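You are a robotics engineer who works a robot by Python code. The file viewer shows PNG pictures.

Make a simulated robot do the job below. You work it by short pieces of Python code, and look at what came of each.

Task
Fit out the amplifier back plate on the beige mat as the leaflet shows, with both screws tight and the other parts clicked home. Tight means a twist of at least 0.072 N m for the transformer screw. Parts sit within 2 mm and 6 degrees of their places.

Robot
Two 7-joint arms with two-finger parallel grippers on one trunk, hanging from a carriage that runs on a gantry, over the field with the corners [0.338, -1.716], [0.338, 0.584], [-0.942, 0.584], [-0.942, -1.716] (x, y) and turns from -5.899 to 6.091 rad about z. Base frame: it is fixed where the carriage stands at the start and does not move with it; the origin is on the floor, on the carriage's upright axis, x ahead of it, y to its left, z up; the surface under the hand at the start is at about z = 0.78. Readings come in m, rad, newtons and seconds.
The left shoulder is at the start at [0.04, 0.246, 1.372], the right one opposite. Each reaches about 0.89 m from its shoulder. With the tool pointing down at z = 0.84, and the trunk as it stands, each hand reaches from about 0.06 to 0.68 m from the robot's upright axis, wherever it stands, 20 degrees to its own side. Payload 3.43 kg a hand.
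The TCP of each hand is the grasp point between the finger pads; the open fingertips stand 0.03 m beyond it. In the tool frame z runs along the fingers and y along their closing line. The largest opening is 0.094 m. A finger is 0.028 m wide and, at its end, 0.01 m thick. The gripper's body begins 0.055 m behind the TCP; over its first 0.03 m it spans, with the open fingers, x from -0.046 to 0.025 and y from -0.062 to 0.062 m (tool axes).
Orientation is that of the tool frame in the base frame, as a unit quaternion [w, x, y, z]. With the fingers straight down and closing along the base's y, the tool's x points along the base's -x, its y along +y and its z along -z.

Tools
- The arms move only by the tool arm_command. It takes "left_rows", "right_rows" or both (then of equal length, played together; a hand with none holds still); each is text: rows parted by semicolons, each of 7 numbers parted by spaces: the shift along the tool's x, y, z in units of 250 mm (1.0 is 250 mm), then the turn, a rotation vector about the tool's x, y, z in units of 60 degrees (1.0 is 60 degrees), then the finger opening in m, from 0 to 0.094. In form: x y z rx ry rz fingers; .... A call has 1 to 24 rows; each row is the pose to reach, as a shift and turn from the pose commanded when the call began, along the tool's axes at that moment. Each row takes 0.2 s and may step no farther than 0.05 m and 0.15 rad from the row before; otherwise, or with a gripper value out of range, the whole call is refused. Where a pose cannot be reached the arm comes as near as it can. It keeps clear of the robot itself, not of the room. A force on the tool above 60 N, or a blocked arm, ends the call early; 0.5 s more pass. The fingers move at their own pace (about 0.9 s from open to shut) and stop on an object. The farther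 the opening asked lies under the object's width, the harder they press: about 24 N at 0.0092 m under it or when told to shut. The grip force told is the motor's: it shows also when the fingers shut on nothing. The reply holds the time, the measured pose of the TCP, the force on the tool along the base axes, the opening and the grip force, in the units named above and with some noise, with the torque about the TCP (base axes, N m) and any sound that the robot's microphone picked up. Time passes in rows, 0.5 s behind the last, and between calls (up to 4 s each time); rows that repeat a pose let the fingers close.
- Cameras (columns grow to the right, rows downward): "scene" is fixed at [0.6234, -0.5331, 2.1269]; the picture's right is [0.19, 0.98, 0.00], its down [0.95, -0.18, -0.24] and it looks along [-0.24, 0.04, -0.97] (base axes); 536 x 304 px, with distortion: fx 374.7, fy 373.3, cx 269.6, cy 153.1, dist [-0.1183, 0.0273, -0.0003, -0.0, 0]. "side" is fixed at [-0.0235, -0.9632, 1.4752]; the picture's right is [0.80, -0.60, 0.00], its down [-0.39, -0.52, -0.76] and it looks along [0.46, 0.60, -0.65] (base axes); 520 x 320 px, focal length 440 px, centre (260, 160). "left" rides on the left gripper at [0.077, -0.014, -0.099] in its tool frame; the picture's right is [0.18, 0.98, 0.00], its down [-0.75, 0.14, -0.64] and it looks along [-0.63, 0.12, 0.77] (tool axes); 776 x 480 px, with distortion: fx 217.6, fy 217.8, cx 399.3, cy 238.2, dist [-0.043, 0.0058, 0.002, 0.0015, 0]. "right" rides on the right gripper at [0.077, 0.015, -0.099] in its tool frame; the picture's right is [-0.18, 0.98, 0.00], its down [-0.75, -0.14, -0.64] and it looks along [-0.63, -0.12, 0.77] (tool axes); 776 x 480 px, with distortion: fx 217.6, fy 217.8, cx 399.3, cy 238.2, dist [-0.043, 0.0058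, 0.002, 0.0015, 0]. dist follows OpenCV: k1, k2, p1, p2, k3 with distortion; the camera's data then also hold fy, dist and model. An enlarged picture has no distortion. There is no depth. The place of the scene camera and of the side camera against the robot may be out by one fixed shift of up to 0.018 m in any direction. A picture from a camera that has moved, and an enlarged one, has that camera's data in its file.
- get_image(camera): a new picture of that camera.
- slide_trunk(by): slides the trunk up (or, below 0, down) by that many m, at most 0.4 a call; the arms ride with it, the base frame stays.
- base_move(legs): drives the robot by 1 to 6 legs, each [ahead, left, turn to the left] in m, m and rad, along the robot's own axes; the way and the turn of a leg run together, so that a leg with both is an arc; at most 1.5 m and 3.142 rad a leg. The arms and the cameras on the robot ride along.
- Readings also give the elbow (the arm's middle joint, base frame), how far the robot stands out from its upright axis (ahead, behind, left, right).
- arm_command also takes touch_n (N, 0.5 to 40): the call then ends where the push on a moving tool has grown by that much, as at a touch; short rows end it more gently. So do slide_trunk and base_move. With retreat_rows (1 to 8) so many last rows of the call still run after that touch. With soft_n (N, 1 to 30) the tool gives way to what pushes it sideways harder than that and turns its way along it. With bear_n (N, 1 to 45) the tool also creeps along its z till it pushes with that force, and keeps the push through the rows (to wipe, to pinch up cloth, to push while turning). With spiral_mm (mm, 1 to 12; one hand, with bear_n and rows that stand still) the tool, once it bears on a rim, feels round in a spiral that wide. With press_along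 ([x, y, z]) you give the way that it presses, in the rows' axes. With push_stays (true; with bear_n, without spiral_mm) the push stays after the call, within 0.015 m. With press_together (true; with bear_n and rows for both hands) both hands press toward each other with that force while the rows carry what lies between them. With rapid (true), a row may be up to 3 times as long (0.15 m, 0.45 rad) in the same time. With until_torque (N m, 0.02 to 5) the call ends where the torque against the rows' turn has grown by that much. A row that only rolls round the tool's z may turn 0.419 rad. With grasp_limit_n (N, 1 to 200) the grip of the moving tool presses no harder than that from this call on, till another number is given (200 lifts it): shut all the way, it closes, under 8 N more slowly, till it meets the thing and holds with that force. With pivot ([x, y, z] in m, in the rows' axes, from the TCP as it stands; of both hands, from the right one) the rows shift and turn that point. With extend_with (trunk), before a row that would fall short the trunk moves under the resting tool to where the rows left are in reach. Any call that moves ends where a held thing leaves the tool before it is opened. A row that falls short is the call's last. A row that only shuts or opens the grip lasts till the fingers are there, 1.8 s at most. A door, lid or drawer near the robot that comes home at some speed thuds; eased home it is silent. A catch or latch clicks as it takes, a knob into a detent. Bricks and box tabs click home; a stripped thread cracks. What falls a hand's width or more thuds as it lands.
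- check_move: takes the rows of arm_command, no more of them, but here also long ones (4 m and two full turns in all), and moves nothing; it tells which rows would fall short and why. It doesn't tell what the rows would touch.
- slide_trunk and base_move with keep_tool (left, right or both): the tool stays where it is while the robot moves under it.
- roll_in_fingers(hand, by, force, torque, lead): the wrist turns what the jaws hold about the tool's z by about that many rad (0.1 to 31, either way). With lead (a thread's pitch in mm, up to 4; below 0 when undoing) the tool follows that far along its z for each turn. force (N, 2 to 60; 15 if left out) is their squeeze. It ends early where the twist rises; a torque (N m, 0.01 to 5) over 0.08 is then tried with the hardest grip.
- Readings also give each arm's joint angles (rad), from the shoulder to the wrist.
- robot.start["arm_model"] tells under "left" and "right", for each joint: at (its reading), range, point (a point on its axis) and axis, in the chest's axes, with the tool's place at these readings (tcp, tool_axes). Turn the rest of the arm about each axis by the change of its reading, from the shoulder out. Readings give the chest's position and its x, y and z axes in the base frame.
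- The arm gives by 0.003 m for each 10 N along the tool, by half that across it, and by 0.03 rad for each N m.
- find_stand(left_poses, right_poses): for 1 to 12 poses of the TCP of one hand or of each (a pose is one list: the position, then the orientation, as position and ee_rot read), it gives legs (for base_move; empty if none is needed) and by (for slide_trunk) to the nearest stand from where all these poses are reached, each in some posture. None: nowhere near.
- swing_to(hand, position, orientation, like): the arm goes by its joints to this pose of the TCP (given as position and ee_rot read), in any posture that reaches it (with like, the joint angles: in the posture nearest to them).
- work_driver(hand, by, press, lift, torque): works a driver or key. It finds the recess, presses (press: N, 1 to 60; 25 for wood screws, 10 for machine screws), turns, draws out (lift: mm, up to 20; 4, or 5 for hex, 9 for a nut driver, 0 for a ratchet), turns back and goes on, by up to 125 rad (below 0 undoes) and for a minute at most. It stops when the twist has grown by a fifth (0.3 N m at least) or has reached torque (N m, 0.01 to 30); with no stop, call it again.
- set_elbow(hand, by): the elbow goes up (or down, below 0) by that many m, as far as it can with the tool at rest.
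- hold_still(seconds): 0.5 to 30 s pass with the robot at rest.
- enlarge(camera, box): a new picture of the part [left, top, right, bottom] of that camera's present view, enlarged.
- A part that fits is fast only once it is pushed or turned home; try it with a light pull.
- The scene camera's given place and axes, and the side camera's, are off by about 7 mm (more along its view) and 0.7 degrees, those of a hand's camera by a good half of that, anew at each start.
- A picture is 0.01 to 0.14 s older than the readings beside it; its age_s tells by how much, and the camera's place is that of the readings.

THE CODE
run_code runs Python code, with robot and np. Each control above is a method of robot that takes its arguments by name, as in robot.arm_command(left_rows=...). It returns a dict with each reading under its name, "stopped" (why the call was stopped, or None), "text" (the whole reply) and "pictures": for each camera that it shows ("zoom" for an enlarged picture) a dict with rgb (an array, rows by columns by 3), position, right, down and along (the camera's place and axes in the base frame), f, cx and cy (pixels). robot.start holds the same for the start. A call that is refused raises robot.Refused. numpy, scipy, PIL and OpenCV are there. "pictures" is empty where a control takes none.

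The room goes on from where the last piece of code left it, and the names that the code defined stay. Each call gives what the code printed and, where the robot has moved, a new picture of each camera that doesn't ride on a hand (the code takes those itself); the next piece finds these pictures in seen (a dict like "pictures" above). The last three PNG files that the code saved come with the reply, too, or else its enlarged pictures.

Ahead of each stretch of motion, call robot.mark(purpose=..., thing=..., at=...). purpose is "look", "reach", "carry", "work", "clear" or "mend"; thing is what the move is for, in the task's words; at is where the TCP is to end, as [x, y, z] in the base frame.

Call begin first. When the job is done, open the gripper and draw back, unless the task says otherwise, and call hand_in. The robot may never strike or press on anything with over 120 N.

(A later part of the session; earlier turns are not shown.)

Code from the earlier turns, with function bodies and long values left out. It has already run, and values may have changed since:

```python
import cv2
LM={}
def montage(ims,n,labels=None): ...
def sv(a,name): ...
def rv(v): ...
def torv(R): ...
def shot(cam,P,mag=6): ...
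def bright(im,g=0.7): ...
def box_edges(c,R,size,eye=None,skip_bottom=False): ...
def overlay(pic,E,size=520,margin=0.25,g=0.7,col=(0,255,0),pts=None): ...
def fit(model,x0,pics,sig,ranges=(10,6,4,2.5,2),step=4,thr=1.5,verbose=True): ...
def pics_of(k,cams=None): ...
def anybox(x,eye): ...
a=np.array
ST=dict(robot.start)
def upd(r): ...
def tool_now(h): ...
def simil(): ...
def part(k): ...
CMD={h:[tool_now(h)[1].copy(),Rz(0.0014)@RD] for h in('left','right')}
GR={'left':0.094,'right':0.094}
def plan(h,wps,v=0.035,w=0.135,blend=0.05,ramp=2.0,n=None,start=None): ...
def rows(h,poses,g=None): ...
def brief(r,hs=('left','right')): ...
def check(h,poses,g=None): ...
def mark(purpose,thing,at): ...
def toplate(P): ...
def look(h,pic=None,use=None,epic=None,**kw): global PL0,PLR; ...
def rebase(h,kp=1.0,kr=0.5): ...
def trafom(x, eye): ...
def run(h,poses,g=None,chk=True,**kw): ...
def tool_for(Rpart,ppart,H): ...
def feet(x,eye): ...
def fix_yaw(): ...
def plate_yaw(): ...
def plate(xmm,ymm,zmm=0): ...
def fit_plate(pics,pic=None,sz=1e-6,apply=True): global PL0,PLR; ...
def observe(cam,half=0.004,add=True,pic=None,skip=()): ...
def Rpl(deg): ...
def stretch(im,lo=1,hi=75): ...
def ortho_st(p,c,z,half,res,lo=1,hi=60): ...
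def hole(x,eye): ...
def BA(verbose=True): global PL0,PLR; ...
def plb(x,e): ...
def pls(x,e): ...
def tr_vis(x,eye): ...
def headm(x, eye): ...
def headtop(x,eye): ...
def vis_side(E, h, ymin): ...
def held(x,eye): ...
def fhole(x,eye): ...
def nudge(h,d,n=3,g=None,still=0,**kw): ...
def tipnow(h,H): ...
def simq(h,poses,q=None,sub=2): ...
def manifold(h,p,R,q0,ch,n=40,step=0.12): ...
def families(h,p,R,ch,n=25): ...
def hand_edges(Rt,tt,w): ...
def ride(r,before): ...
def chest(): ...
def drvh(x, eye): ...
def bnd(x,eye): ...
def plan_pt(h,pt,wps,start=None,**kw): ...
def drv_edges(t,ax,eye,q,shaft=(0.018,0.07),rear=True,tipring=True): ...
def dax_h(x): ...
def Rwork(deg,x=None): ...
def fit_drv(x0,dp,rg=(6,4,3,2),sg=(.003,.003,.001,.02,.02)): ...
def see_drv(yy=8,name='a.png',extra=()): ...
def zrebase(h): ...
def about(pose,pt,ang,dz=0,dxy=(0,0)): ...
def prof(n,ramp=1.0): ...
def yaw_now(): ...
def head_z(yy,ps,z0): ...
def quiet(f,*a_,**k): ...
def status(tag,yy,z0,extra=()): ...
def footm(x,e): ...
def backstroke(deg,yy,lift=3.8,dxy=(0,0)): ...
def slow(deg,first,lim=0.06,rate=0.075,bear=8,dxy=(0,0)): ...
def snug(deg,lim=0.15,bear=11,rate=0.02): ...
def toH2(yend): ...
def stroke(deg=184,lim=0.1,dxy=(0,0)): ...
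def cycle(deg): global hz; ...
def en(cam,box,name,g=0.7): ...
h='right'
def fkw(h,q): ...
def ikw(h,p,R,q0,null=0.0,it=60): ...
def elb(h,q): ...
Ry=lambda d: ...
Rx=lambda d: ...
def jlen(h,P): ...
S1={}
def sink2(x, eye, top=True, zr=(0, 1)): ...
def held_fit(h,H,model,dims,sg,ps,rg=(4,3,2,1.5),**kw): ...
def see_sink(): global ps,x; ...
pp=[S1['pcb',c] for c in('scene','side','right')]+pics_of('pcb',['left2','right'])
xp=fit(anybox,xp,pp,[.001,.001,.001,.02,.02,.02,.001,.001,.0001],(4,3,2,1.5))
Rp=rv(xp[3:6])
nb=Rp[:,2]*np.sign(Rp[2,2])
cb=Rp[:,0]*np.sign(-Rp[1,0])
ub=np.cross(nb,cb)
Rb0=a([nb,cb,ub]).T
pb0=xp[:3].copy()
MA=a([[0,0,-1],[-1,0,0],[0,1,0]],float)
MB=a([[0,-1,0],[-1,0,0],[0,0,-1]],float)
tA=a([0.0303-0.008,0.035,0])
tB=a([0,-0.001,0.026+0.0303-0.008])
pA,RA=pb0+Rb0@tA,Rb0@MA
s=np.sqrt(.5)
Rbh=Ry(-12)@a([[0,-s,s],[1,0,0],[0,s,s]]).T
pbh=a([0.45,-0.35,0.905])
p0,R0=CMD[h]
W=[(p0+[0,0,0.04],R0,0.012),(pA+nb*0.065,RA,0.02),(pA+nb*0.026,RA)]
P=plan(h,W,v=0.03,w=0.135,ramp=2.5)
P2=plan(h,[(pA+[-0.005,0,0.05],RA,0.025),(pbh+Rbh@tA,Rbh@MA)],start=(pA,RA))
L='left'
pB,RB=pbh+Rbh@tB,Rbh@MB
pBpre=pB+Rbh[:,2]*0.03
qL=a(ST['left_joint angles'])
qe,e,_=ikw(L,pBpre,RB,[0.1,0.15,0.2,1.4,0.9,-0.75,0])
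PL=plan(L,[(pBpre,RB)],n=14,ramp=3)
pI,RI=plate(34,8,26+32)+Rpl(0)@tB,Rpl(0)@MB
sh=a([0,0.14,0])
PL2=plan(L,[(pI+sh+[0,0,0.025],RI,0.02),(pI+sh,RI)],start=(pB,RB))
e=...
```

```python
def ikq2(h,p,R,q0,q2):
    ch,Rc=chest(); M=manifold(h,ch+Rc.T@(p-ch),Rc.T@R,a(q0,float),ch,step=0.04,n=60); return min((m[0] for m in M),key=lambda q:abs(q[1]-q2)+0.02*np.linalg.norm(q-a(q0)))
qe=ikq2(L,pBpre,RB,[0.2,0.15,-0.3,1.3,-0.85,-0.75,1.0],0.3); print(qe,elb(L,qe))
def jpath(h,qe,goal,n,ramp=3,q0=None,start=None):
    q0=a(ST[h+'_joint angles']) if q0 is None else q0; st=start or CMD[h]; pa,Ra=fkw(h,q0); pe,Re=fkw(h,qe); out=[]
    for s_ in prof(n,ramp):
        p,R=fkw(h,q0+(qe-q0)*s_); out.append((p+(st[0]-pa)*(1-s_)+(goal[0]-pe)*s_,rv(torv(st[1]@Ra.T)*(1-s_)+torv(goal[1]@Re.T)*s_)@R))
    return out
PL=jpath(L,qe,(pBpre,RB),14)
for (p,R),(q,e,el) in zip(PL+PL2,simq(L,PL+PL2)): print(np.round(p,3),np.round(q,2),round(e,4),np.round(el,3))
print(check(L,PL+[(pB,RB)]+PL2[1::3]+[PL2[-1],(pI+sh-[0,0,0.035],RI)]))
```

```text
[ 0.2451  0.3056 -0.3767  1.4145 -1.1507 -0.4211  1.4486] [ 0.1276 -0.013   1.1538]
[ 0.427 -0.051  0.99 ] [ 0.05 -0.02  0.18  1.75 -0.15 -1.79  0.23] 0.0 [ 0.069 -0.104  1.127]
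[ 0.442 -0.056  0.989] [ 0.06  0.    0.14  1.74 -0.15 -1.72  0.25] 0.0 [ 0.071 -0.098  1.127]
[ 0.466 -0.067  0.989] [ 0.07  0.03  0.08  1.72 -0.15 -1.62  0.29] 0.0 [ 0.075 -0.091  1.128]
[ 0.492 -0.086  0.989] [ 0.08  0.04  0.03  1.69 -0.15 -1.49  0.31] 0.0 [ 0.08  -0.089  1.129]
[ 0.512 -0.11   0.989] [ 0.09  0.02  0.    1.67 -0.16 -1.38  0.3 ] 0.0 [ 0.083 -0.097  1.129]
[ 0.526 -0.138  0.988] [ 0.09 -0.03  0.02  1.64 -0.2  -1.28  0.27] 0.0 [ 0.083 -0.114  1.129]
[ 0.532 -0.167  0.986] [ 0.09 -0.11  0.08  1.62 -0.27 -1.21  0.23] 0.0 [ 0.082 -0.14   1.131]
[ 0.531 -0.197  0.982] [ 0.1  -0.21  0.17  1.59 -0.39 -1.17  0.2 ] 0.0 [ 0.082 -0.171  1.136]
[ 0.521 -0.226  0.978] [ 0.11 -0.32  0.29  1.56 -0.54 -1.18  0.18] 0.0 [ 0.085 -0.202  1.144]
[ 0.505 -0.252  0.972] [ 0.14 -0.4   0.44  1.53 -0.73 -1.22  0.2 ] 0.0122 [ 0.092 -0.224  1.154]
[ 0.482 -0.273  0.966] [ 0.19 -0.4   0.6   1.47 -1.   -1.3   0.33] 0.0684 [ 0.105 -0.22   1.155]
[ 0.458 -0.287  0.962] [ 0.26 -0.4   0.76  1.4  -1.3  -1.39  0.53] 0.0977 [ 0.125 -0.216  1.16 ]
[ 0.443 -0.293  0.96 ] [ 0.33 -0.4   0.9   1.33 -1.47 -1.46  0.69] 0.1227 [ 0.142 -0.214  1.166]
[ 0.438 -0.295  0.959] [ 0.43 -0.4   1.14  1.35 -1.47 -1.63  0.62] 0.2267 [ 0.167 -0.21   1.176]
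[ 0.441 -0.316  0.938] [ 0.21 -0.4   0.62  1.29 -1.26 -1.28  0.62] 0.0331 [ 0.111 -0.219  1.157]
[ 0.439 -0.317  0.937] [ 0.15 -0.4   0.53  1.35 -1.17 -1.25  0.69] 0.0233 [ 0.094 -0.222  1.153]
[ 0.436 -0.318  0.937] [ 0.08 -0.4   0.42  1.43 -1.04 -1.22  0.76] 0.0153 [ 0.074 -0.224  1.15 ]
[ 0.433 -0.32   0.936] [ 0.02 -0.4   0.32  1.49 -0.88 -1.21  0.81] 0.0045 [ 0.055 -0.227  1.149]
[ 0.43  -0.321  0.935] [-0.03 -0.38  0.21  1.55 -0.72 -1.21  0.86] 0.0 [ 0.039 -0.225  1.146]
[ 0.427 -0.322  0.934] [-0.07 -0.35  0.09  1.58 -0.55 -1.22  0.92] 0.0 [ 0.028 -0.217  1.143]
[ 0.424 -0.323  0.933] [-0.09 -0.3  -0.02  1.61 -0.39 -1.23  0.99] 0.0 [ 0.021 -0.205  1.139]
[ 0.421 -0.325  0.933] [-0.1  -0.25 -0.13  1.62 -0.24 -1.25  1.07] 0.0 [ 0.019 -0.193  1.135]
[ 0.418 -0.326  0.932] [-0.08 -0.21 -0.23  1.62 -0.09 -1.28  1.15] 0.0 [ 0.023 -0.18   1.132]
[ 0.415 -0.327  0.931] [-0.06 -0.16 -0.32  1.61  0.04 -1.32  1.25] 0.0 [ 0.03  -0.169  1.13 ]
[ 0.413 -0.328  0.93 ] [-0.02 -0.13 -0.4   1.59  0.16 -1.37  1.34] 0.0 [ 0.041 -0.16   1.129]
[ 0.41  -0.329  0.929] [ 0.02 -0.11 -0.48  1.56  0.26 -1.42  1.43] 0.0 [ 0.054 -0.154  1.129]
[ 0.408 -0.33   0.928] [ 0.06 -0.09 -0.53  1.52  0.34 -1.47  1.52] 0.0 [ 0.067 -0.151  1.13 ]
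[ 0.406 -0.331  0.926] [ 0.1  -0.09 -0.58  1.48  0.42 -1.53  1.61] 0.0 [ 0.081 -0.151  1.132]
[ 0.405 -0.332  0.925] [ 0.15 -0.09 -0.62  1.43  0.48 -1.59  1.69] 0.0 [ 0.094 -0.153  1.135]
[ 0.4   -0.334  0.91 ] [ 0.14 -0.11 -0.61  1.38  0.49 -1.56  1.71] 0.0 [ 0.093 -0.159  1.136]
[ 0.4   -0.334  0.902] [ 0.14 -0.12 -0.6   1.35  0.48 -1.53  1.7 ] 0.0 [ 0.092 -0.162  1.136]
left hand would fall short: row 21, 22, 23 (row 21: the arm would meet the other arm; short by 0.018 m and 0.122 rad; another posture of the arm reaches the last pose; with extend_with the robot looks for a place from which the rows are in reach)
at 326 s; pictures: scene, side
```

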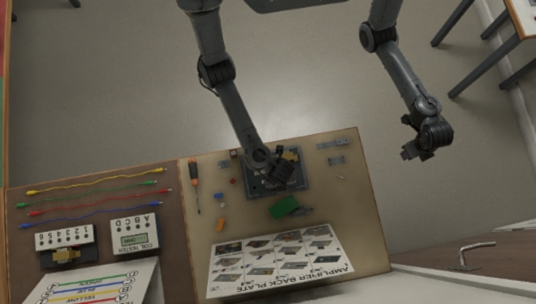

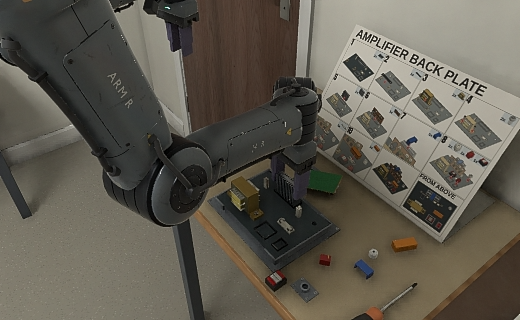

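```python
def pad(P,n,front=False,h=None): return ([tuple(CMD[h])]*(n-len(P))+list(P)) if front else list(P)+[P[-1]]*(n-len(P))
def check2(PL,PR,gl=None,gr=None): return robot.check_move(left_rows=rows('left',PL,gl),right_rows=rows('right',PR,gr))['text']
def run2(PL,PR,gl=None,gr=None,**kw):
    assert len(PL)==len(PR)<=24
    t=check2(PL,PR,gl,gr)
    if 'short' in t: raise RuntimeError(t)
    r=upd(robot.arm_command(left_rows=rows('left',PL,gl),right_rows=rows('right',PR,gr),**kw))
    for hh,P,g in(('left',PL,gl),('right',PR,gr)):
        CMD[hh]=[P[-1][0].copy(),P[-1][1].copy()]
        if g is not None: GR[hh]=g[-1] if np.ndim(g) else g
    brief(r); return r
PRt=[P[2],P[8],P[-1],(pA,RA),P2[2],P2[8],P2[-1]]
for k_ in(0,0.4,0.7,1):
    PLk=[(k_*p+(1-k_)*(CMD[L][0]+(pBpre-CMD[L][0])*s_),R) for (p,R),s_ in zip(PL,prof(14,3))]
    PLt=pad(PLk+[(pB,RB),(pB,RB)],23,True,L)
    print(k_,check2(PLt,pad(PRt,23),[0.016]*22+[0.0],[0.072]*3+[0.051]*20))
```

```text
0 every row is in reach
0.4 every row is in reach
0.7 every row is in reach
1 every row is in reach
at 326 s; pictures: scene, side
```

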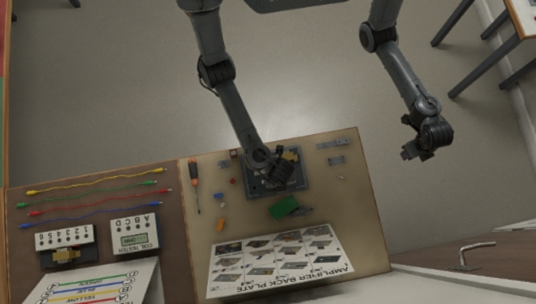

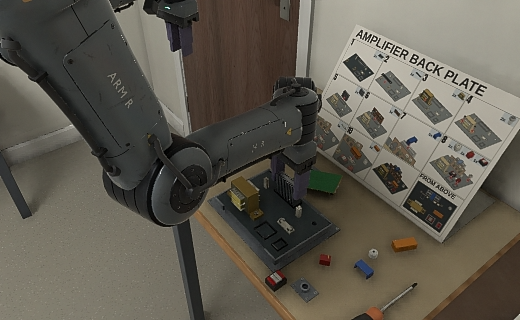

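```python
p0,R0=CMD[h]
mark('clear','heat sink',p0+[0,0,0.04])
r=run(h,[(p0,R0)],0.072)
mark('reach','circuit board',pA)
r=run(h,P,list(np.interp(np.arange(len(P)),[4,8],[0.072,0.066])))
v=look(h)
pp=[shot(h,pb0,2.6),shot('side',pb0,5)]
xq=fit(anybox,xp,pp[:1],[.001,.001,.001,.02,.02,.02,1e-7,1e-7,1e-7],(4,3,2,1.5)); print(xq-xp)
sv(montage([overlay(p,anybox(xp,p.t),600,0.25) for p in pp],2),'a.png')
```

```text
stopped: None | time: 326.9 | right_position: [0.4189, -0.4716, 0.8592] | right_ee_rot: [0.0, 0.0, 1.0, 0.002] | right_wrist_force: [0.0, 0.2, -0.3] | right_mean force: [-1.25, -0.64, -1.29] | right_wrist_torque: [0.03, 0.02, 0.0] | right_grip_width: 0.0723 | right_grip_force: 0.0 | right_joint angles: [0.157, 0.045, -0.298, 1.29, -0.572, -1.4, 0.85] | right_elbow: [0.1043, -0.6025, 1.1361] | right joints allow a turn about the tool's z of: [2.618, -5.76] | chest position: [-0.0201, -0.3497, 1.4637]
stopped: None | time: 330.0 | right_position: [0.5, -0.4966, 0.8531] | right_ee_rot: [0.15, 0.546, 0.824, 0.014] | right_wrist_force: [-1.3, -0.1, 0.3] | right_wrist_torque: [0.01, -0.03, 0.01] | right_grip_width: 0.0675 | right_grip_force: 0.0 | right_joint angles: [0.262, 0.072, -0.532, 1.145, 0.166, -1.173, 1.531] | right_elbow: [0.1309, -0.6055, 1.1427] | right joints allow a turn about the tool's z of: [1.222, -6.283] | chest position: [-0.02, -0.3497, 1.4637]
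right {'G2': [-2.37, -0.51], 'G3': [-2.31, -0.64], 'G4': [-2.4, -0.66], 'P3': [-1.71, -0.36]}
pnp d [ 0.32 -0.5   1.13  1.11  0.1  -0.77] sd [0.82 0.85 0.49 0.15 0.07 0.18] res {'G2': 0.4, 'G3': 0.7, 'G4': 0.5, 'P3': 0.1}
tool [ 0.5004 -0.4967  0.8517] plate [134.66 -15.86  56.43] rot vs down [ 0.0279 -0.3185 -1.1621] | vs CMD [ 0.79 -1.1   0.35] [-4.9 -1.  -4.1]
fit [ 0.4995 -0.4706  0.797  -0.3543 -0.0345  1.9575  0.1078  0.0518  0.0018] med 0.2 n 166
[-0.0001 -0.0001 -0.0003 -0.0032  0.0015  0.0007 -0.      0.      0.    ]
at 330 s; pictures: scene, side, a.png
```

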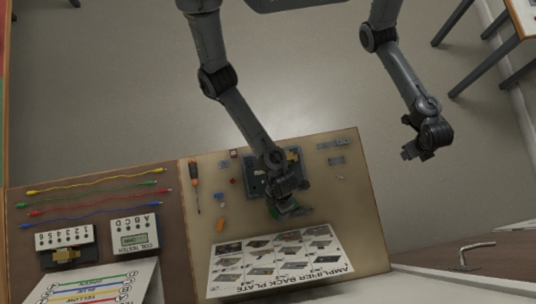

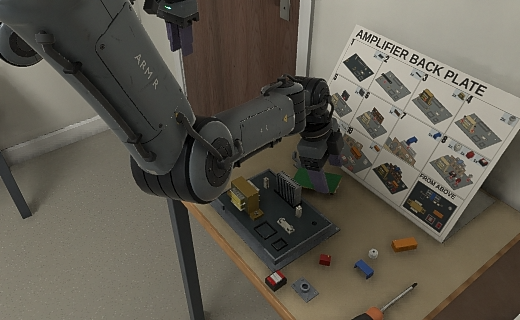

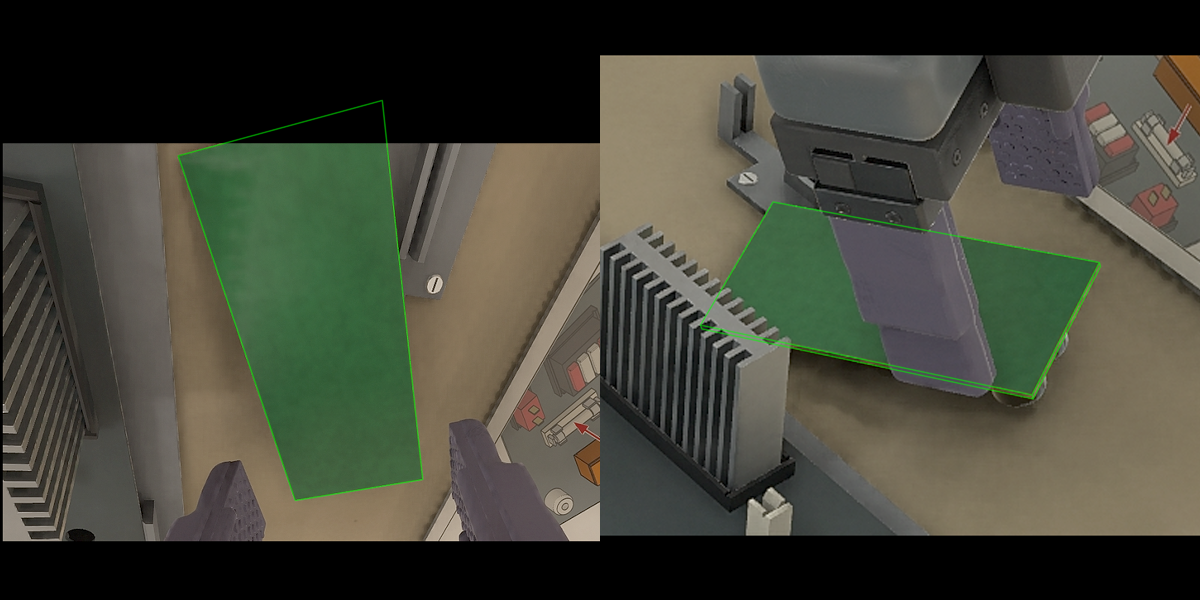

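```python
rebase(h,0.5,0.5)
r=run(h,plan(h,[(pA,RA)],n=5,ramp=1.5),0.066,touch_n=5)
assert not r['stopped']
r=run(h,[(pA,RA)],0.0,grasp_limit_n=22)
v=look(h)
BD=[0.0016,0.108,0.052]
def brd(x,eye,cut=None):
    E=box_edges(a(x[:3]),rv(x[3:6]),x[6:9],eye); return E
Rt,tt=tool_now(h); Ha=(Rt.T@Rb0,Rt.T@(pb0-tt))
pp=[shot(h,pb0-cb*0.012,1.6),shot('side',pb0,5)]
x,Ha=held_fit(h,Ha,brd,BD,[.001,.001,.001,.02,.02,.02],pp[:1],(5,3,2,1.5))
sv(montage([overlay(p,brd(x,p.t),600,0.2) for p in pp],2),'a.png')
```

```text
rebase [ 0.79 -1.1   0.35] [-4.9 -1.  -4.1]
stopped: None | time: 331.7 | right_position: [0.506, -0.4978, 0.8271] | right_ee_rot: [0.149, 0.547, 0.824, 0.016] | right_wrist_force: [0.3, 1.3, 0.2] | right_wrist_torque: [0.02, 0.02, -0.01] | right_grip_width: 0.0675 | right_grip_force: 0.0 | right_joint angles: [0.302, 0.051, -0.525, 1.009, 0.117, -1.079, 1.574] | right_elbow: [0.1453, -0.5966, 1.1455] | right joints allow a turn about the tool's z of: [1.047, -6.283] | chest position: [-0.02, -0.3497, 1.4638]
stopped: None | time: 332.9 | right_position: [0.5059, -0.4979, 0.827] | right_ee_rot: [0.149, 0.547, 0.824, 0.016] | right_wrist_force: [0.3, 0.4, 0.2] | right_mean force: [-0.04, -0.14, 0.15] | right_wrist_torque: [0.02, -0.01, 0.01] | right_grip_width: 0.0509 | right_grip_force: 24.0 | right_joint angles: [0.302, 0.051, -0.525, 1.009, 0.117, -1.077, 1.574] | right_elbow: [0.1453, -0.5966, 1.1455] | right joints allow a turn about the tool's z of: [1.047, -6.283] | chest position: [-0.02, -0.3497, 1.4637]
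right {'G2': [0.37, -0.1], 'G3': [0.35, -0.3], 'P3': [0.59, -0.38]}
pnp d [-0.02  0.04  0.88 -0.08  0.03 -0.58] sd [0.85 0.78 0.51 0.12 0.07 0.16] res {'G2': 0.7, 'G3': 0.6, 'P3': 0.2}
tool [ 0.5063 -0.4982  0.8259] plate [140.5  -17.38  30.56] rot vs down [ 0.0366 -0.3163 -1.1626] | vs CMD [-0.16  0.93 -0.67] [ 3.1 -3.7 -3.3]
fit [ 0.4998 -0.4707  0.7973 -1.8148 -0.6072 -2.3037  0.0016  0.108   0.052 ] med 0.26 n 189
in hand [33.71 -0.24 21.89] d [-0.23  0.1   0.04] [0.2 5.  6.8] | plate [134.01  10.13   1.98]
at 333 s; pictures: scene, side, a.png
```

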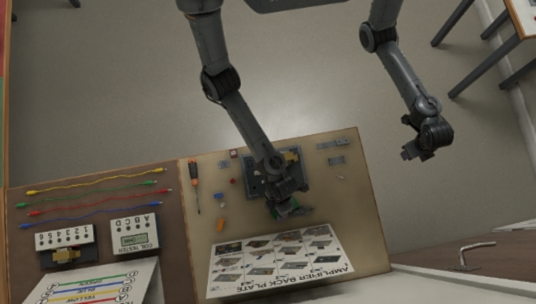

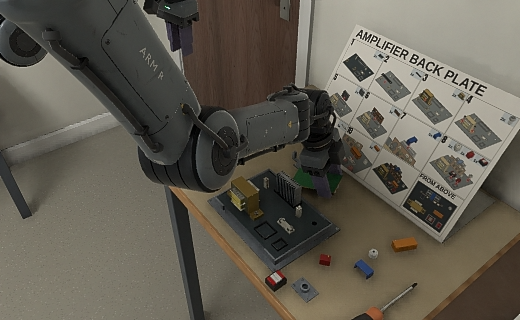

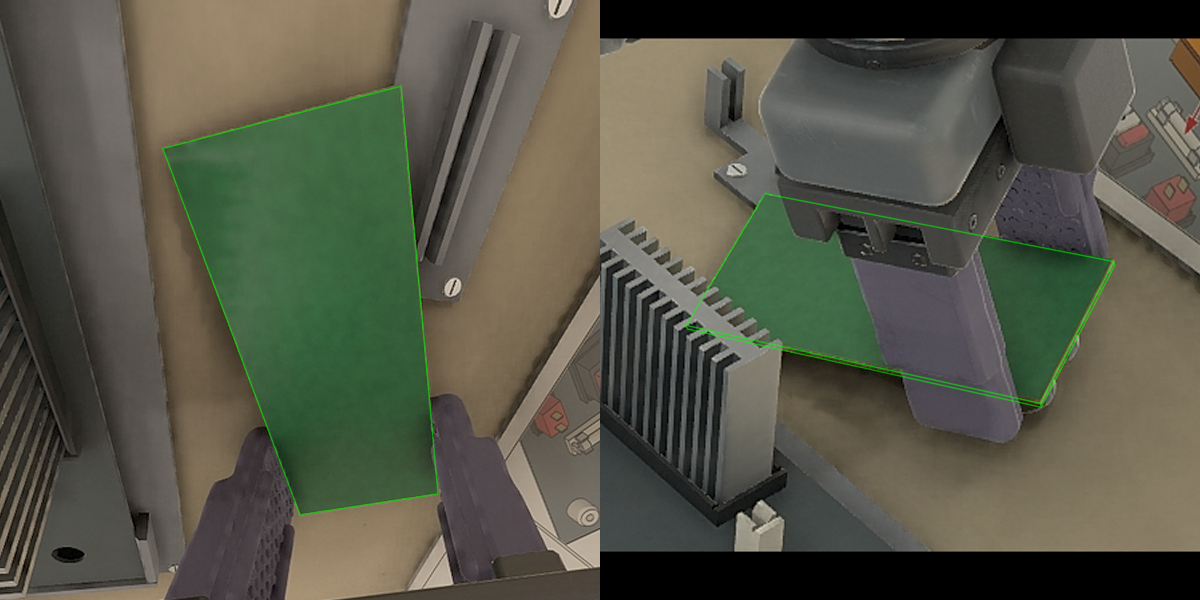

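```python
pAh,RAh=tool_for(Rbh,pbh,Ha)
P2=plan(h,[(pA+[-0.004,0.002,0.068],RA,0.03),(pAh,RAh)],v=0.03,w=0.12,ramp=2.5); n=len(P2); print(n)
PL=jpath(L,qe,(pBpre,RB),n); k_=0.4
PLk=[(k_*p+(1-k_)*(CMD[L][0]+(pBpre-CMD[L][0])*s_),R) for (p,R),s_ in zip(PL,prof(n,3))]
def boxd(P,lo,hi): q=toplate(P); return np.linalg.norm(np.maximum(0,np.maximum(a(lo)-q,q-a(hi))),axis=-1).min()
G_=a([[n_,c_,u_] for n_ in(0,-0.012) for c_ in np.linspace(-.054,.054,12) for u_ in(-.026,0,.026)])
for (p,R),(pl,Rl) in zip(P2,PLk):
    Q=p+(Ha[1]+G_@Ha[0].T)@R.T; tipL=pl+Rl@[0,0,0.03]
    print(round(boxd(Q,[41,-22,0],[60,38,52])),round(boxd(Q,[-58,0,0],[-10,90,53])),np.round(Ha[0].T@(R.T@(tipL-p)-Ha[1])*1000))
mark('carry','circuit board: to the other hand',pAh)
r=run2(PLk,P2,list(np.linspace(0.03,0.016,n)),None)
```

```text
17
33 101 [ 225. -373.  130.]
32 100 [ 205. -368.  130.]
31 98 [ 173. -358.  131.]
29 93 [ 136. -330.  152.]
27 86 [  99. -294.  184.]
28 80 [  65. -251.  205.]
30 74 [  36. -206.  214.]
34 69 [  12. -161.  213.]
38 65 [  -7. -118.  203.]
44 61 [-19. -81. 185.]
50 59 [-26. -49. 162.]
56 57 [-27. -26. 136.]
63 56 [-24. -10. 109.]
70 56 [-16.  -2.  83.]
76 56 [-8.  1. 63.]
79 57 [-2. -0. 52.]
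80 58 [-0. -1. 48.]
stopped: None | time: 337.3 | left_position: [0.4387, -0.2944, 0.9588] | left_ee_rot: [0.095, 0.038, 0.919, -0.381] | left_wrist_force: [-0.5, -0.4, 0.3] | left_wrist_torque: [0.02, -0.02, -0.02] | left_grip_width: 0.0152 | left_grip_force: 0.0 | left_joint angles: [0.175, -0.082, 0.185, 1.333, -1.435, -0.867, 1.157] | left_elbow: [0.1097, -0.1257, 1.1367] | right_position: [0.4798, -0.3652, 0.9278] | right_ee_rot: [0.097, -0.039, 0.918, 0.384] | right_wrist_force: [0.8, 0.1, -1.1] | right_wrist_torque: [0.01, 0.02, 0.02] | right_grip_width: 0.0509 | right_grip_force: 24.4 | right_joint angles: [0.305, -0.035, -0.023, 1.065, -1.152, -0.716, 1.012] | right_elbow: [0.1518, -0.5861, 1.1521] | left joints allow a turn about the tool's z of: [5.585, -1.745] | right joints allow a turn about the tool's z of: [1.047, -5.585] | chest position: [-0.0201, -0.3497, 1.4639]
at 337 s; pictures: scene, side
```

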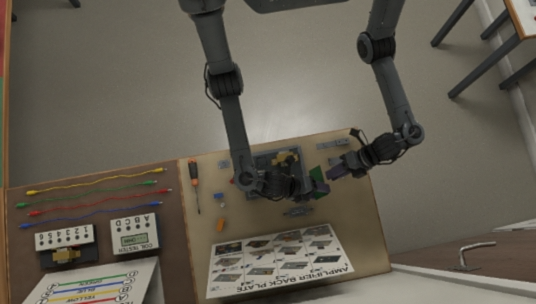

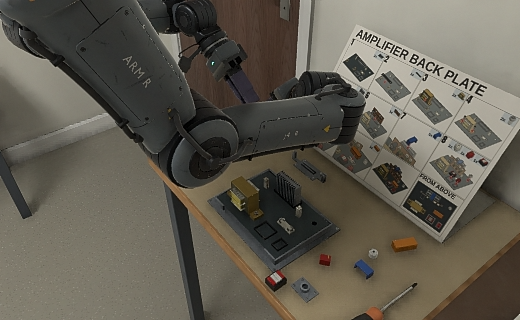

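```python
v=look(h); vL=look(L)
Rt,tt=tool_now(h); c=tt+Rt@Ha[1]
pr_=shot(h,c-Rbh[:,1]*0.012,1.6); pl_=shot(L,c,2.2)
x,Ha2=held_fit(h,Ha,brd,BD,[.001,.001,.001,.03,.03,.03],[pr_],(6,3,2,1.5))
sv(montage([overlay(p,brd(x,p.t),700,0.2) for p in (pr_,pl_)],2),'a.png')
sv(bright(robot.get_image(camera='left')['pictures']['left']['rgb'],0.7),'b.png')
sv(bright(robot.get_image(camera='right')['pictures']['right']['rgb'],0.7),'c.png')
RL,tL=tool_now(L); Rb=rv(x[3:6]); print('left tool in board',np.round(Rb.T@(tL-x[:3])*1000,2),np.round(torv(Rb.T@RL@MB.T)*1000,1))
```

```text
right {'F3': [-0.45, 0.9], 'P1': [-0.59, 0.87], 'P2': [-0.64, 0.87], 'P3': [-0.66, 0.85]}
pnp d [-0.4  -0.36  0.77  0.09 -0.57 -0.05] sd [0.86 0.86 0.6  0.13 0.14 0.16] res {'F3': 0.5, 'P1': 0.4, 'P2': 0.6, 'P3': 0.7}
tool [ 0.4796 -0.3655  0.9275] plate [113.92 115.31 132.2 ] rot vs down [ 0.7897 -0.2     0.0817] | vs CMD [ 0.01 -0.08  0.12] [3.2 3.7 0.3]
left {'F3': [0.05, 0.74], 'P1': [-0.13, 0.67], 'P2': [-0.26, 0.72]}
pnp d [-0.01  0.21  0.23 -0.5   0.03  0.07] sd [0.84 0.83 0.78 0.2  0.22 0.3 ] res {'F3': 0.7, 'P1': 0.4, 'P2': 0.5}
tool [ 0.4379 -0.294   0.9584] plate [ 72.28 186.88 163.07] rot vs down [-0.7845 -0.1963 -0.0754] | vs CMD [ 0.41  0.68 -0.56] [-2.4  4.6  5.1]
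fit [ 0.4498 -0.3499  0.9051 -0.456  -0.7726 -1.5609  0.0016  0.108   0.052 ] med 0.0 n 187
in hand [33.88 -0.27 22.04] d [ 0.17 -0.02  0.15] [-2.1 -5.  -3.5] | plate [ 84.09 130.9  109.81]
left tool in board [-1.41 -0.47 78.16] [ 0.  -6.6  9.8]
at 337 s; pictures: a.png, b.png, c.png
```

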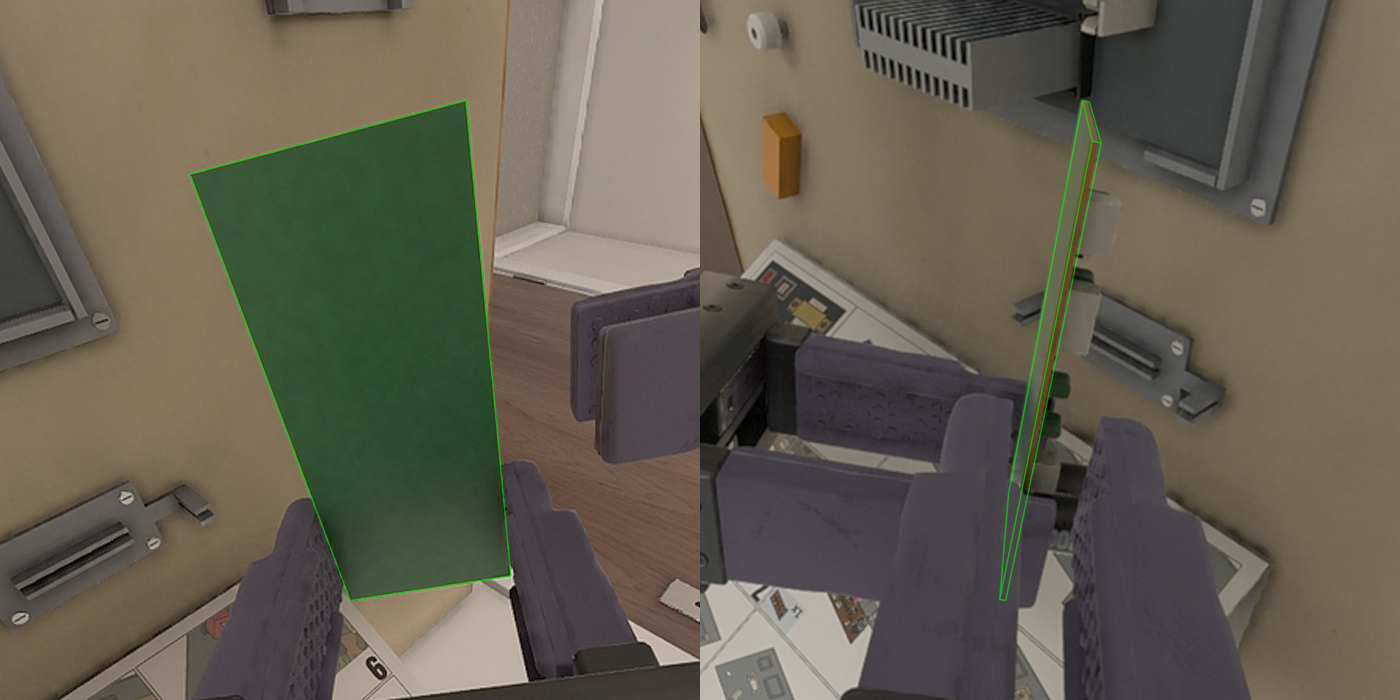

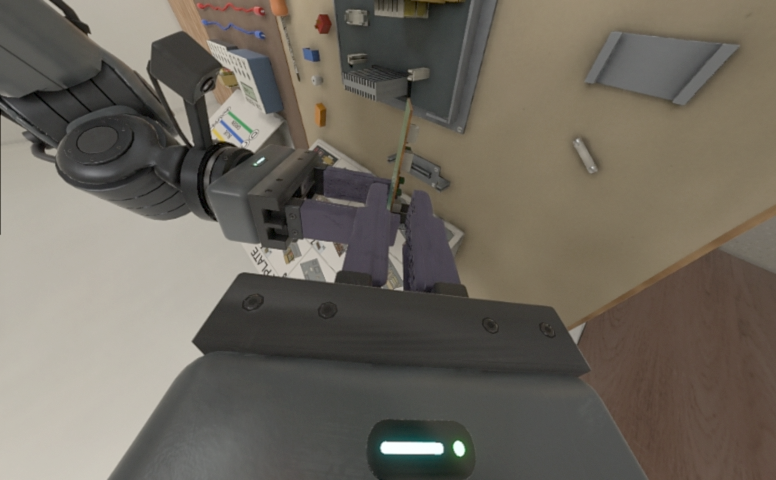

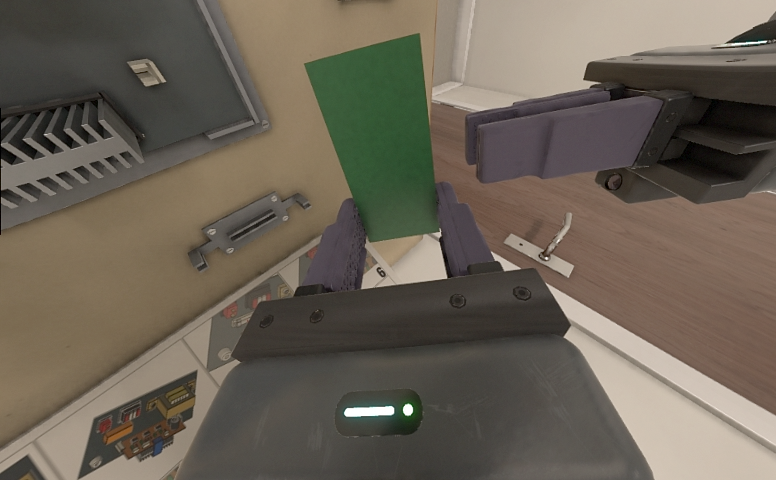

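```python
Ha=Ha2; xb=x.copy()
pl2=shot(L,xb[:3]+Rb@[0,-0.015,0.018],5)
xl=fit(lambda x,e:brd(x,e),xb,[pl2,pr_],[.001,.001,.001,.02,.02,.02,1e-7,1e-7,1e-7],(4,3,2,1.5)); print(Rb.T@(xl[:3]-xb[:3])*1000)
B=lambda n,c,u: xb[:3]+Rb@a([n,c,u])/1000
E=[(B(-0.8,-15,26),B(-0.8,-15,18)),(B(-0.8,-15,18),B(-7,-15,18)),(B(-0.8,13,18),B(-7,13,18)),(B(-7,-15,18),B(-7,13,18))]
sv(overlay(pl2,E,800,0.7,0.6),'a.png')
z=robot.enlarge(camera='side',box=[395,118,440,155])['pictures']['zoom']['rgb']; sv(cv2.resize(z,None,fx=2,fy=2,interpolation=cv2.INTER_CUBIC),'b.png')
```

```text
fit [ 0.4497 -0.3501  0.9054 -0.4565 -0.7736 -1.5601  0.0016  0.108   0.052 ] med 0.23 n 327
[0.3274 0.0185 0.0572]
at 337 s; pictures: a.png, b.png
```

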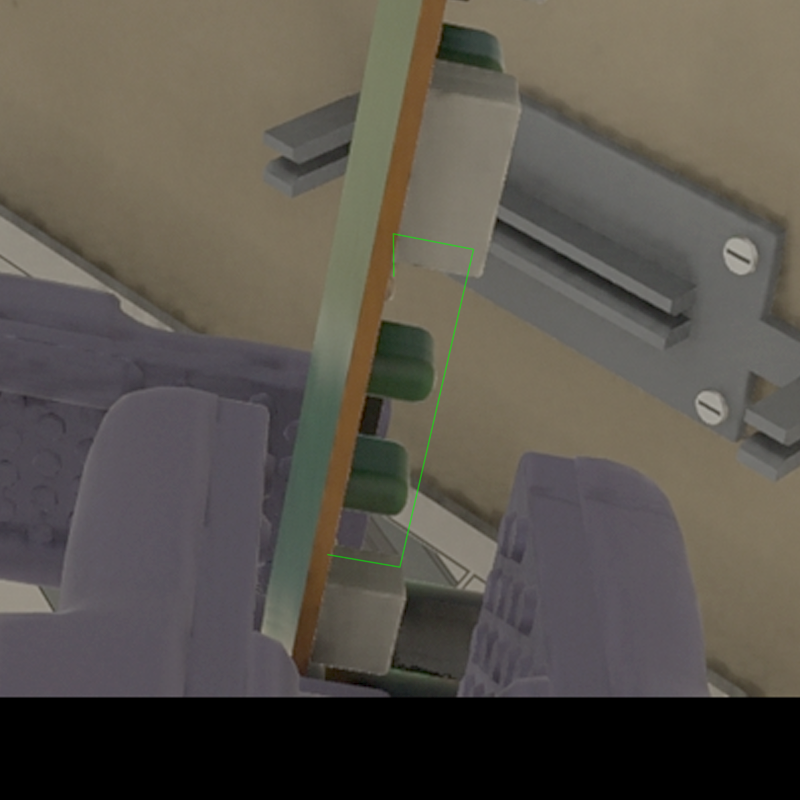

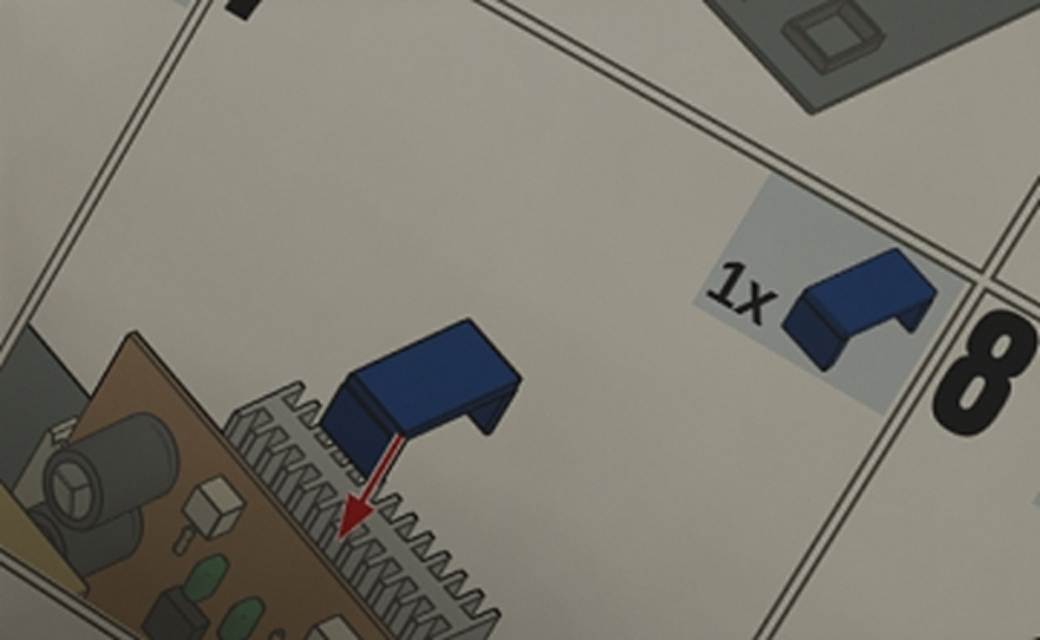

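```python
z=robot.enlarge(camera='side',box=[398,134,434,166])['pictures']['zoom']['rgb']; print(z.shape); sv(cv2.resize(z,None,fx=2,fy=2,interpolation=cv2.INTER_CUBIC),'a.png')
z=robot.enlarge(camera='side',box=[438,144,468,176])['pictures']['zoom']['rgb']; sv(cv2.resize(z,None,fx=2,fy=2,interpolation=cv2.INTER_CUBIC),'b.png')
```

```text
(320, 520, 3)
at 337 s; pictures: a.png, b.png
```

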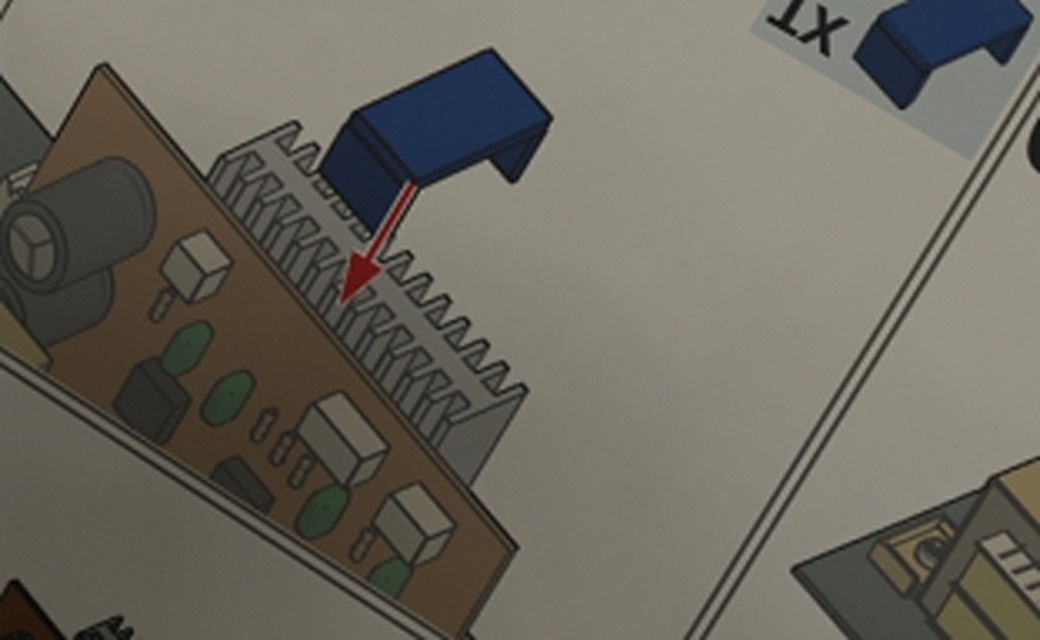

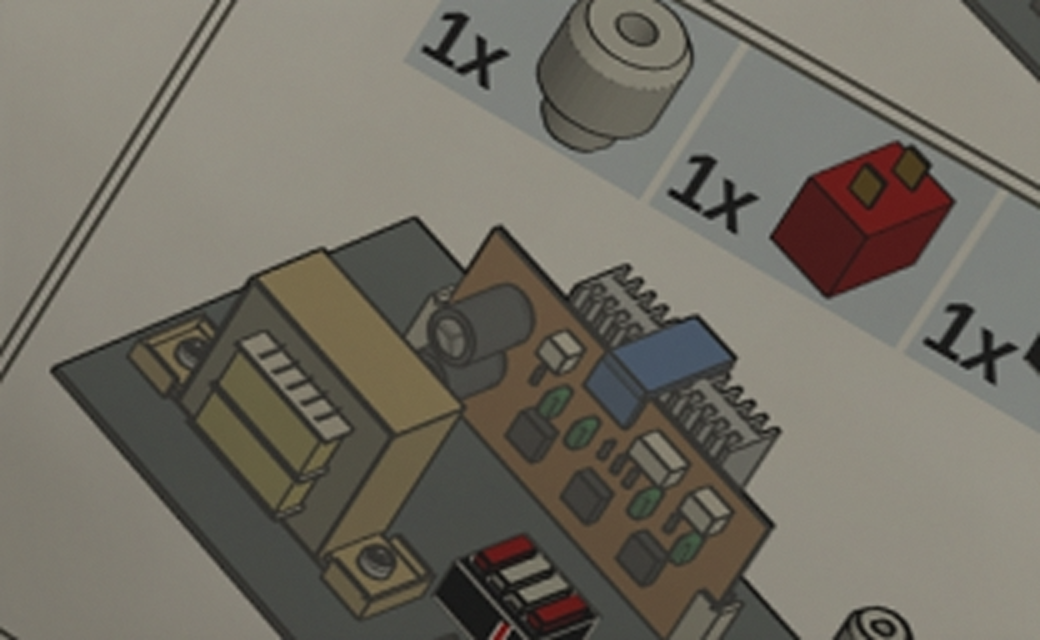

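```python
xb=xl.copy(); Rb=rv(xb[3:6])
rebase(L,0.6,0.6)
tB=a([0,0.0003,0.026+0.0303-0.005]); pB,RB=xb[:3]+Rb@tB,Rb@MB
mark('reach','circuit board: take over by its top edge',pB)
r=run(L,plan(L,[(pB,RB)],n=5,ramp=1.5),touch_n=4)
def both():
    global xb,Rb,pr_,pl2
    quiet(look,h); quiet(look,L)
    pr_=shot(h,xb[:3]-Rb[:,1]*0.012,1.6); pl2=shot(L,xb[:3]+Rb@[0,-0.03,0.018],3)
    xb=fit(brd,xb,[pl2,pr_],[.001,.001,.001,.02,.02,.02,1e-7,1e-7,1e-7],(4,3,2,1.5)); Rb=rv(xb[3:6])
    RL,tL=tool_now(L); print('left tool in board',np.round(Rb.T@(tL-xb[:3])*1000,2),np.round(torv(Rb.T@RL@MB.T)*1000,1))
    w=ST['left_grip_width']/2+0.0003; F=[(tL+RL@[sx*0.014,sy*w,0.0303],tL+RL@[sx*0.014,sy*w,0.015]) for sx in(-1,1) for sy in(-1,1)]+[(tL+RL@[-0.014,sy*w,0.0303],tL+RL@[0.014,sy*w,0.0303]) for sy in(-1,1)]
    pr3=shot(h,tL+RL@[0,0,0.028],5)
    sv(montage([overlay(pr3,F,600,0.3),overlay(pl2,F+brd(xb,pl2.t),600,0.05)],2),'a.png')
both()
```

```text
rebase [ 0.41  0.68 -0.56] [-2.4  4.6  5.1]
stopped: None | time: 339.1 | left_position: [0.4421, -0.3153, 0.942] | left_ee_rot: [0.095, 0.043, 0.92, -0.379] | left_wrist_force: [0.3, 0.0, -0.8] | left_wrist_torque: [0.01, 0.04, 0.02] | left_grip_width: 0.0152 | left_grip_force: 0.0 | left_joint angles: [0.187, -0.019, 0.023, 1.281, -1.285, -0.768, 1.133] | left_elbow: [0.1169, -0.1087, 1.134] | left joints allow a turn about the tool's z of: [5.585, -1.222] | chest position: [-0.0201, -0.3497, 1.4636]
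fit [ 0.4499 -0.35    0.9054 -0.4558 -0.7751 -1.5612  0.0016  0.108   0.052 ] med 0.23 n 340
left tool in board [ 0.63  0.33 51.76] [-7.4  0.4  0.8]
at 339 s; pictures: scene, side, a.png
```

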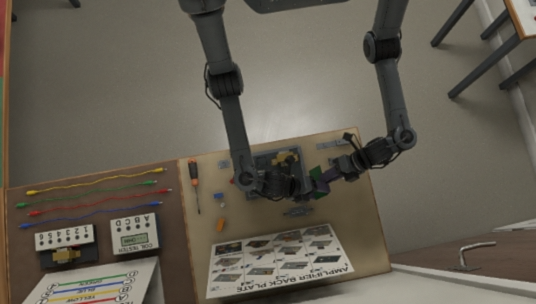

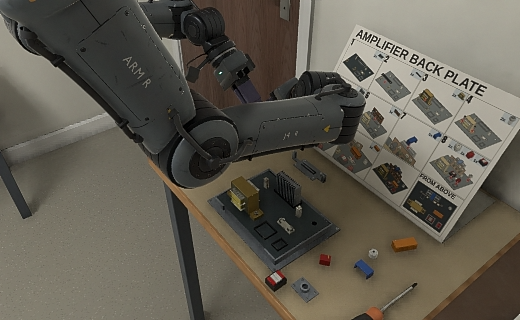

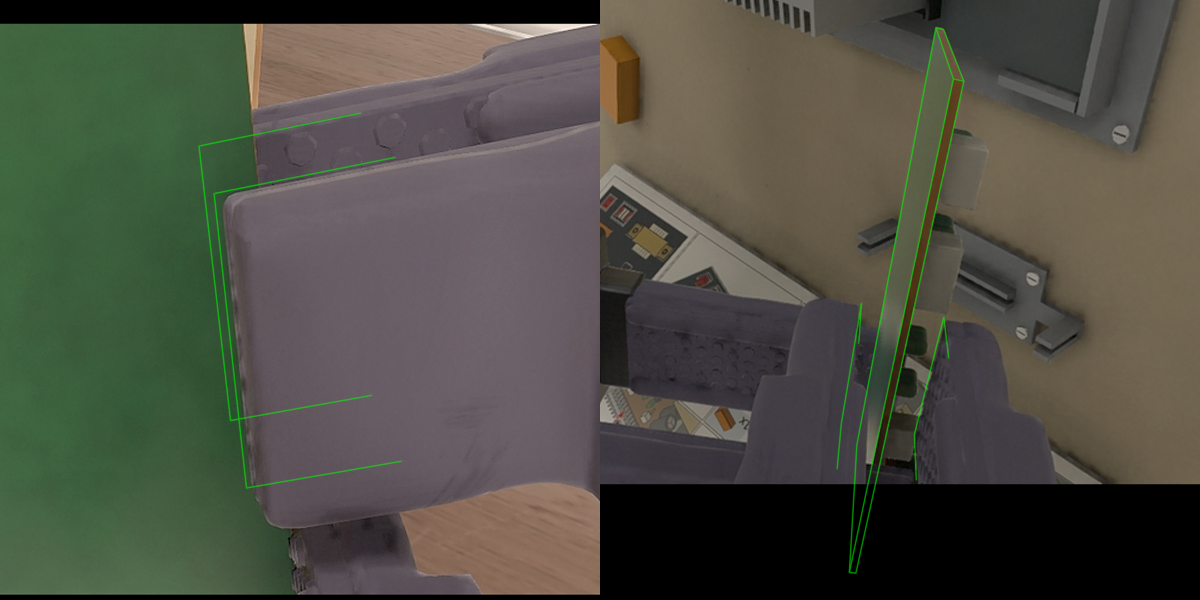

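```python
r=run(L,[tuple(CMD[L])],0.0,grasp_limit_n=200); print(r['right_wrist_force'],r['right_wrist_torque'])
both()
```

```text
stopped: None | time: 339.6 | left_position: [0.4421, -0.315, 0.9417] | left_ee_rot: [0.094, 0.043, 0.92, -0.378] | left_wrist_force: [-0.2, 0.7, -0.5] | left_mean force: [-0.27, 0.49, -0.17] | left_wrist_torque: [0.06, -0.03, 0.02] | left_grip_width: 0.0007 | left_grip_force: 23.8 | left_joint angles: [0.185, -0.019, 0.023, 1.281, -1.285, -0.768, 1.131] | left_elbow: [0.1149, -0.1084, 1.1401] | left joints allow a turn about the tool's z of: [5.585, -1.222] | chest position: [-0.0201, -0.3497, 1.4636]
[-0.5, -0.8, 0.5] [0.0, -0.01, 0.03]
fit [ 0.4499 -0.3501  0.9056 -0.456  -0.7729 -1.5598  0.0016  0.108   0.052 ] med 0.22 n 299
left tool in board [-0.09  0.07 51.4 ] [-6.8 -0.3 -0.9]
at 340 s; pictures: scene, side, a.png
```

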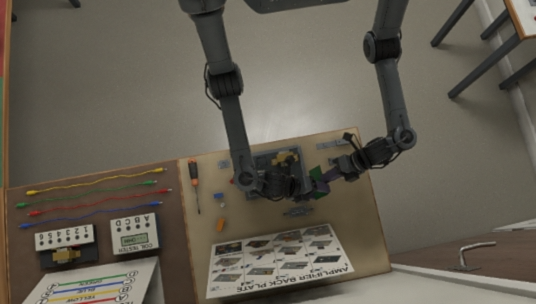

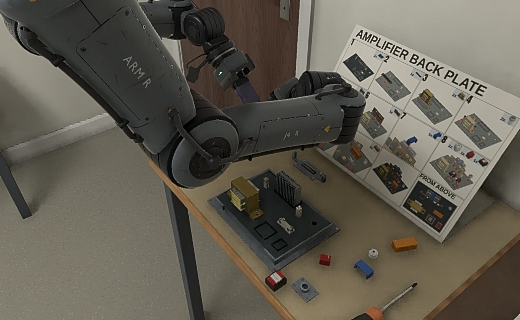

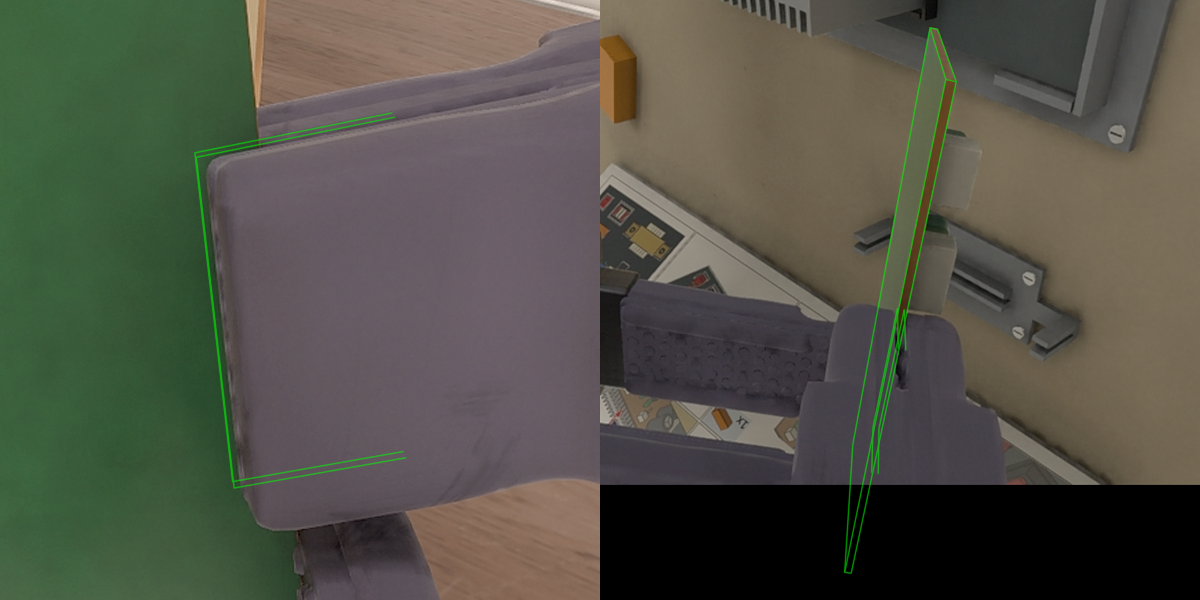

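```python
mark('clear','circuit board: right hand lets go',CMD[h][0]+Rb[:,0]*0.04)
r=run(h,[tuple(CMD[h])],0.063)
both()
RL,tL=tool_now(L); Hb=(RL.T@Rb,RL.T@(xb[:3]-tL)); print(Hb[1]*1000)
```

```text
stopped: None | time: 340.4 | right_position: [0.4798, -0.3655, 0.9281] | right_ee_rot: [0.097, -0.039, 0.918, 0.384] | right_wrist_force: [0.6, 0.7, 0.4] | right_mean force: [-0.11, -0.44, 0.22] | right_wrist_torque: [-0.02, 0.01, -0.02] | right_grip_width: 0.0629 | right_grip_force: 0.1 | right_joint angles: [0.307, -0.033, -0.023, 1.065, -1.155, -0.717, 1.014] | right_elbow: [0.1509, -0.5836, 1.1502] | right joints allow a turn about the tool's z of: [1.047, -5.585] | chest position: [-0.0201, -0.3497, 1.4636]
fit [ 0.4497 -0.3506  0.9059 -0.4558 -0.7722 -1.5604  0.0016  0.108   0.052 ] med 0.19 n 303
left tool in board [-0.11  0.08 51.37] [-6.6 -1.3 -0.8]
[-0.2648 -0.0403 51.3718]
at 340 s; pictures: scene, side, a.png
```

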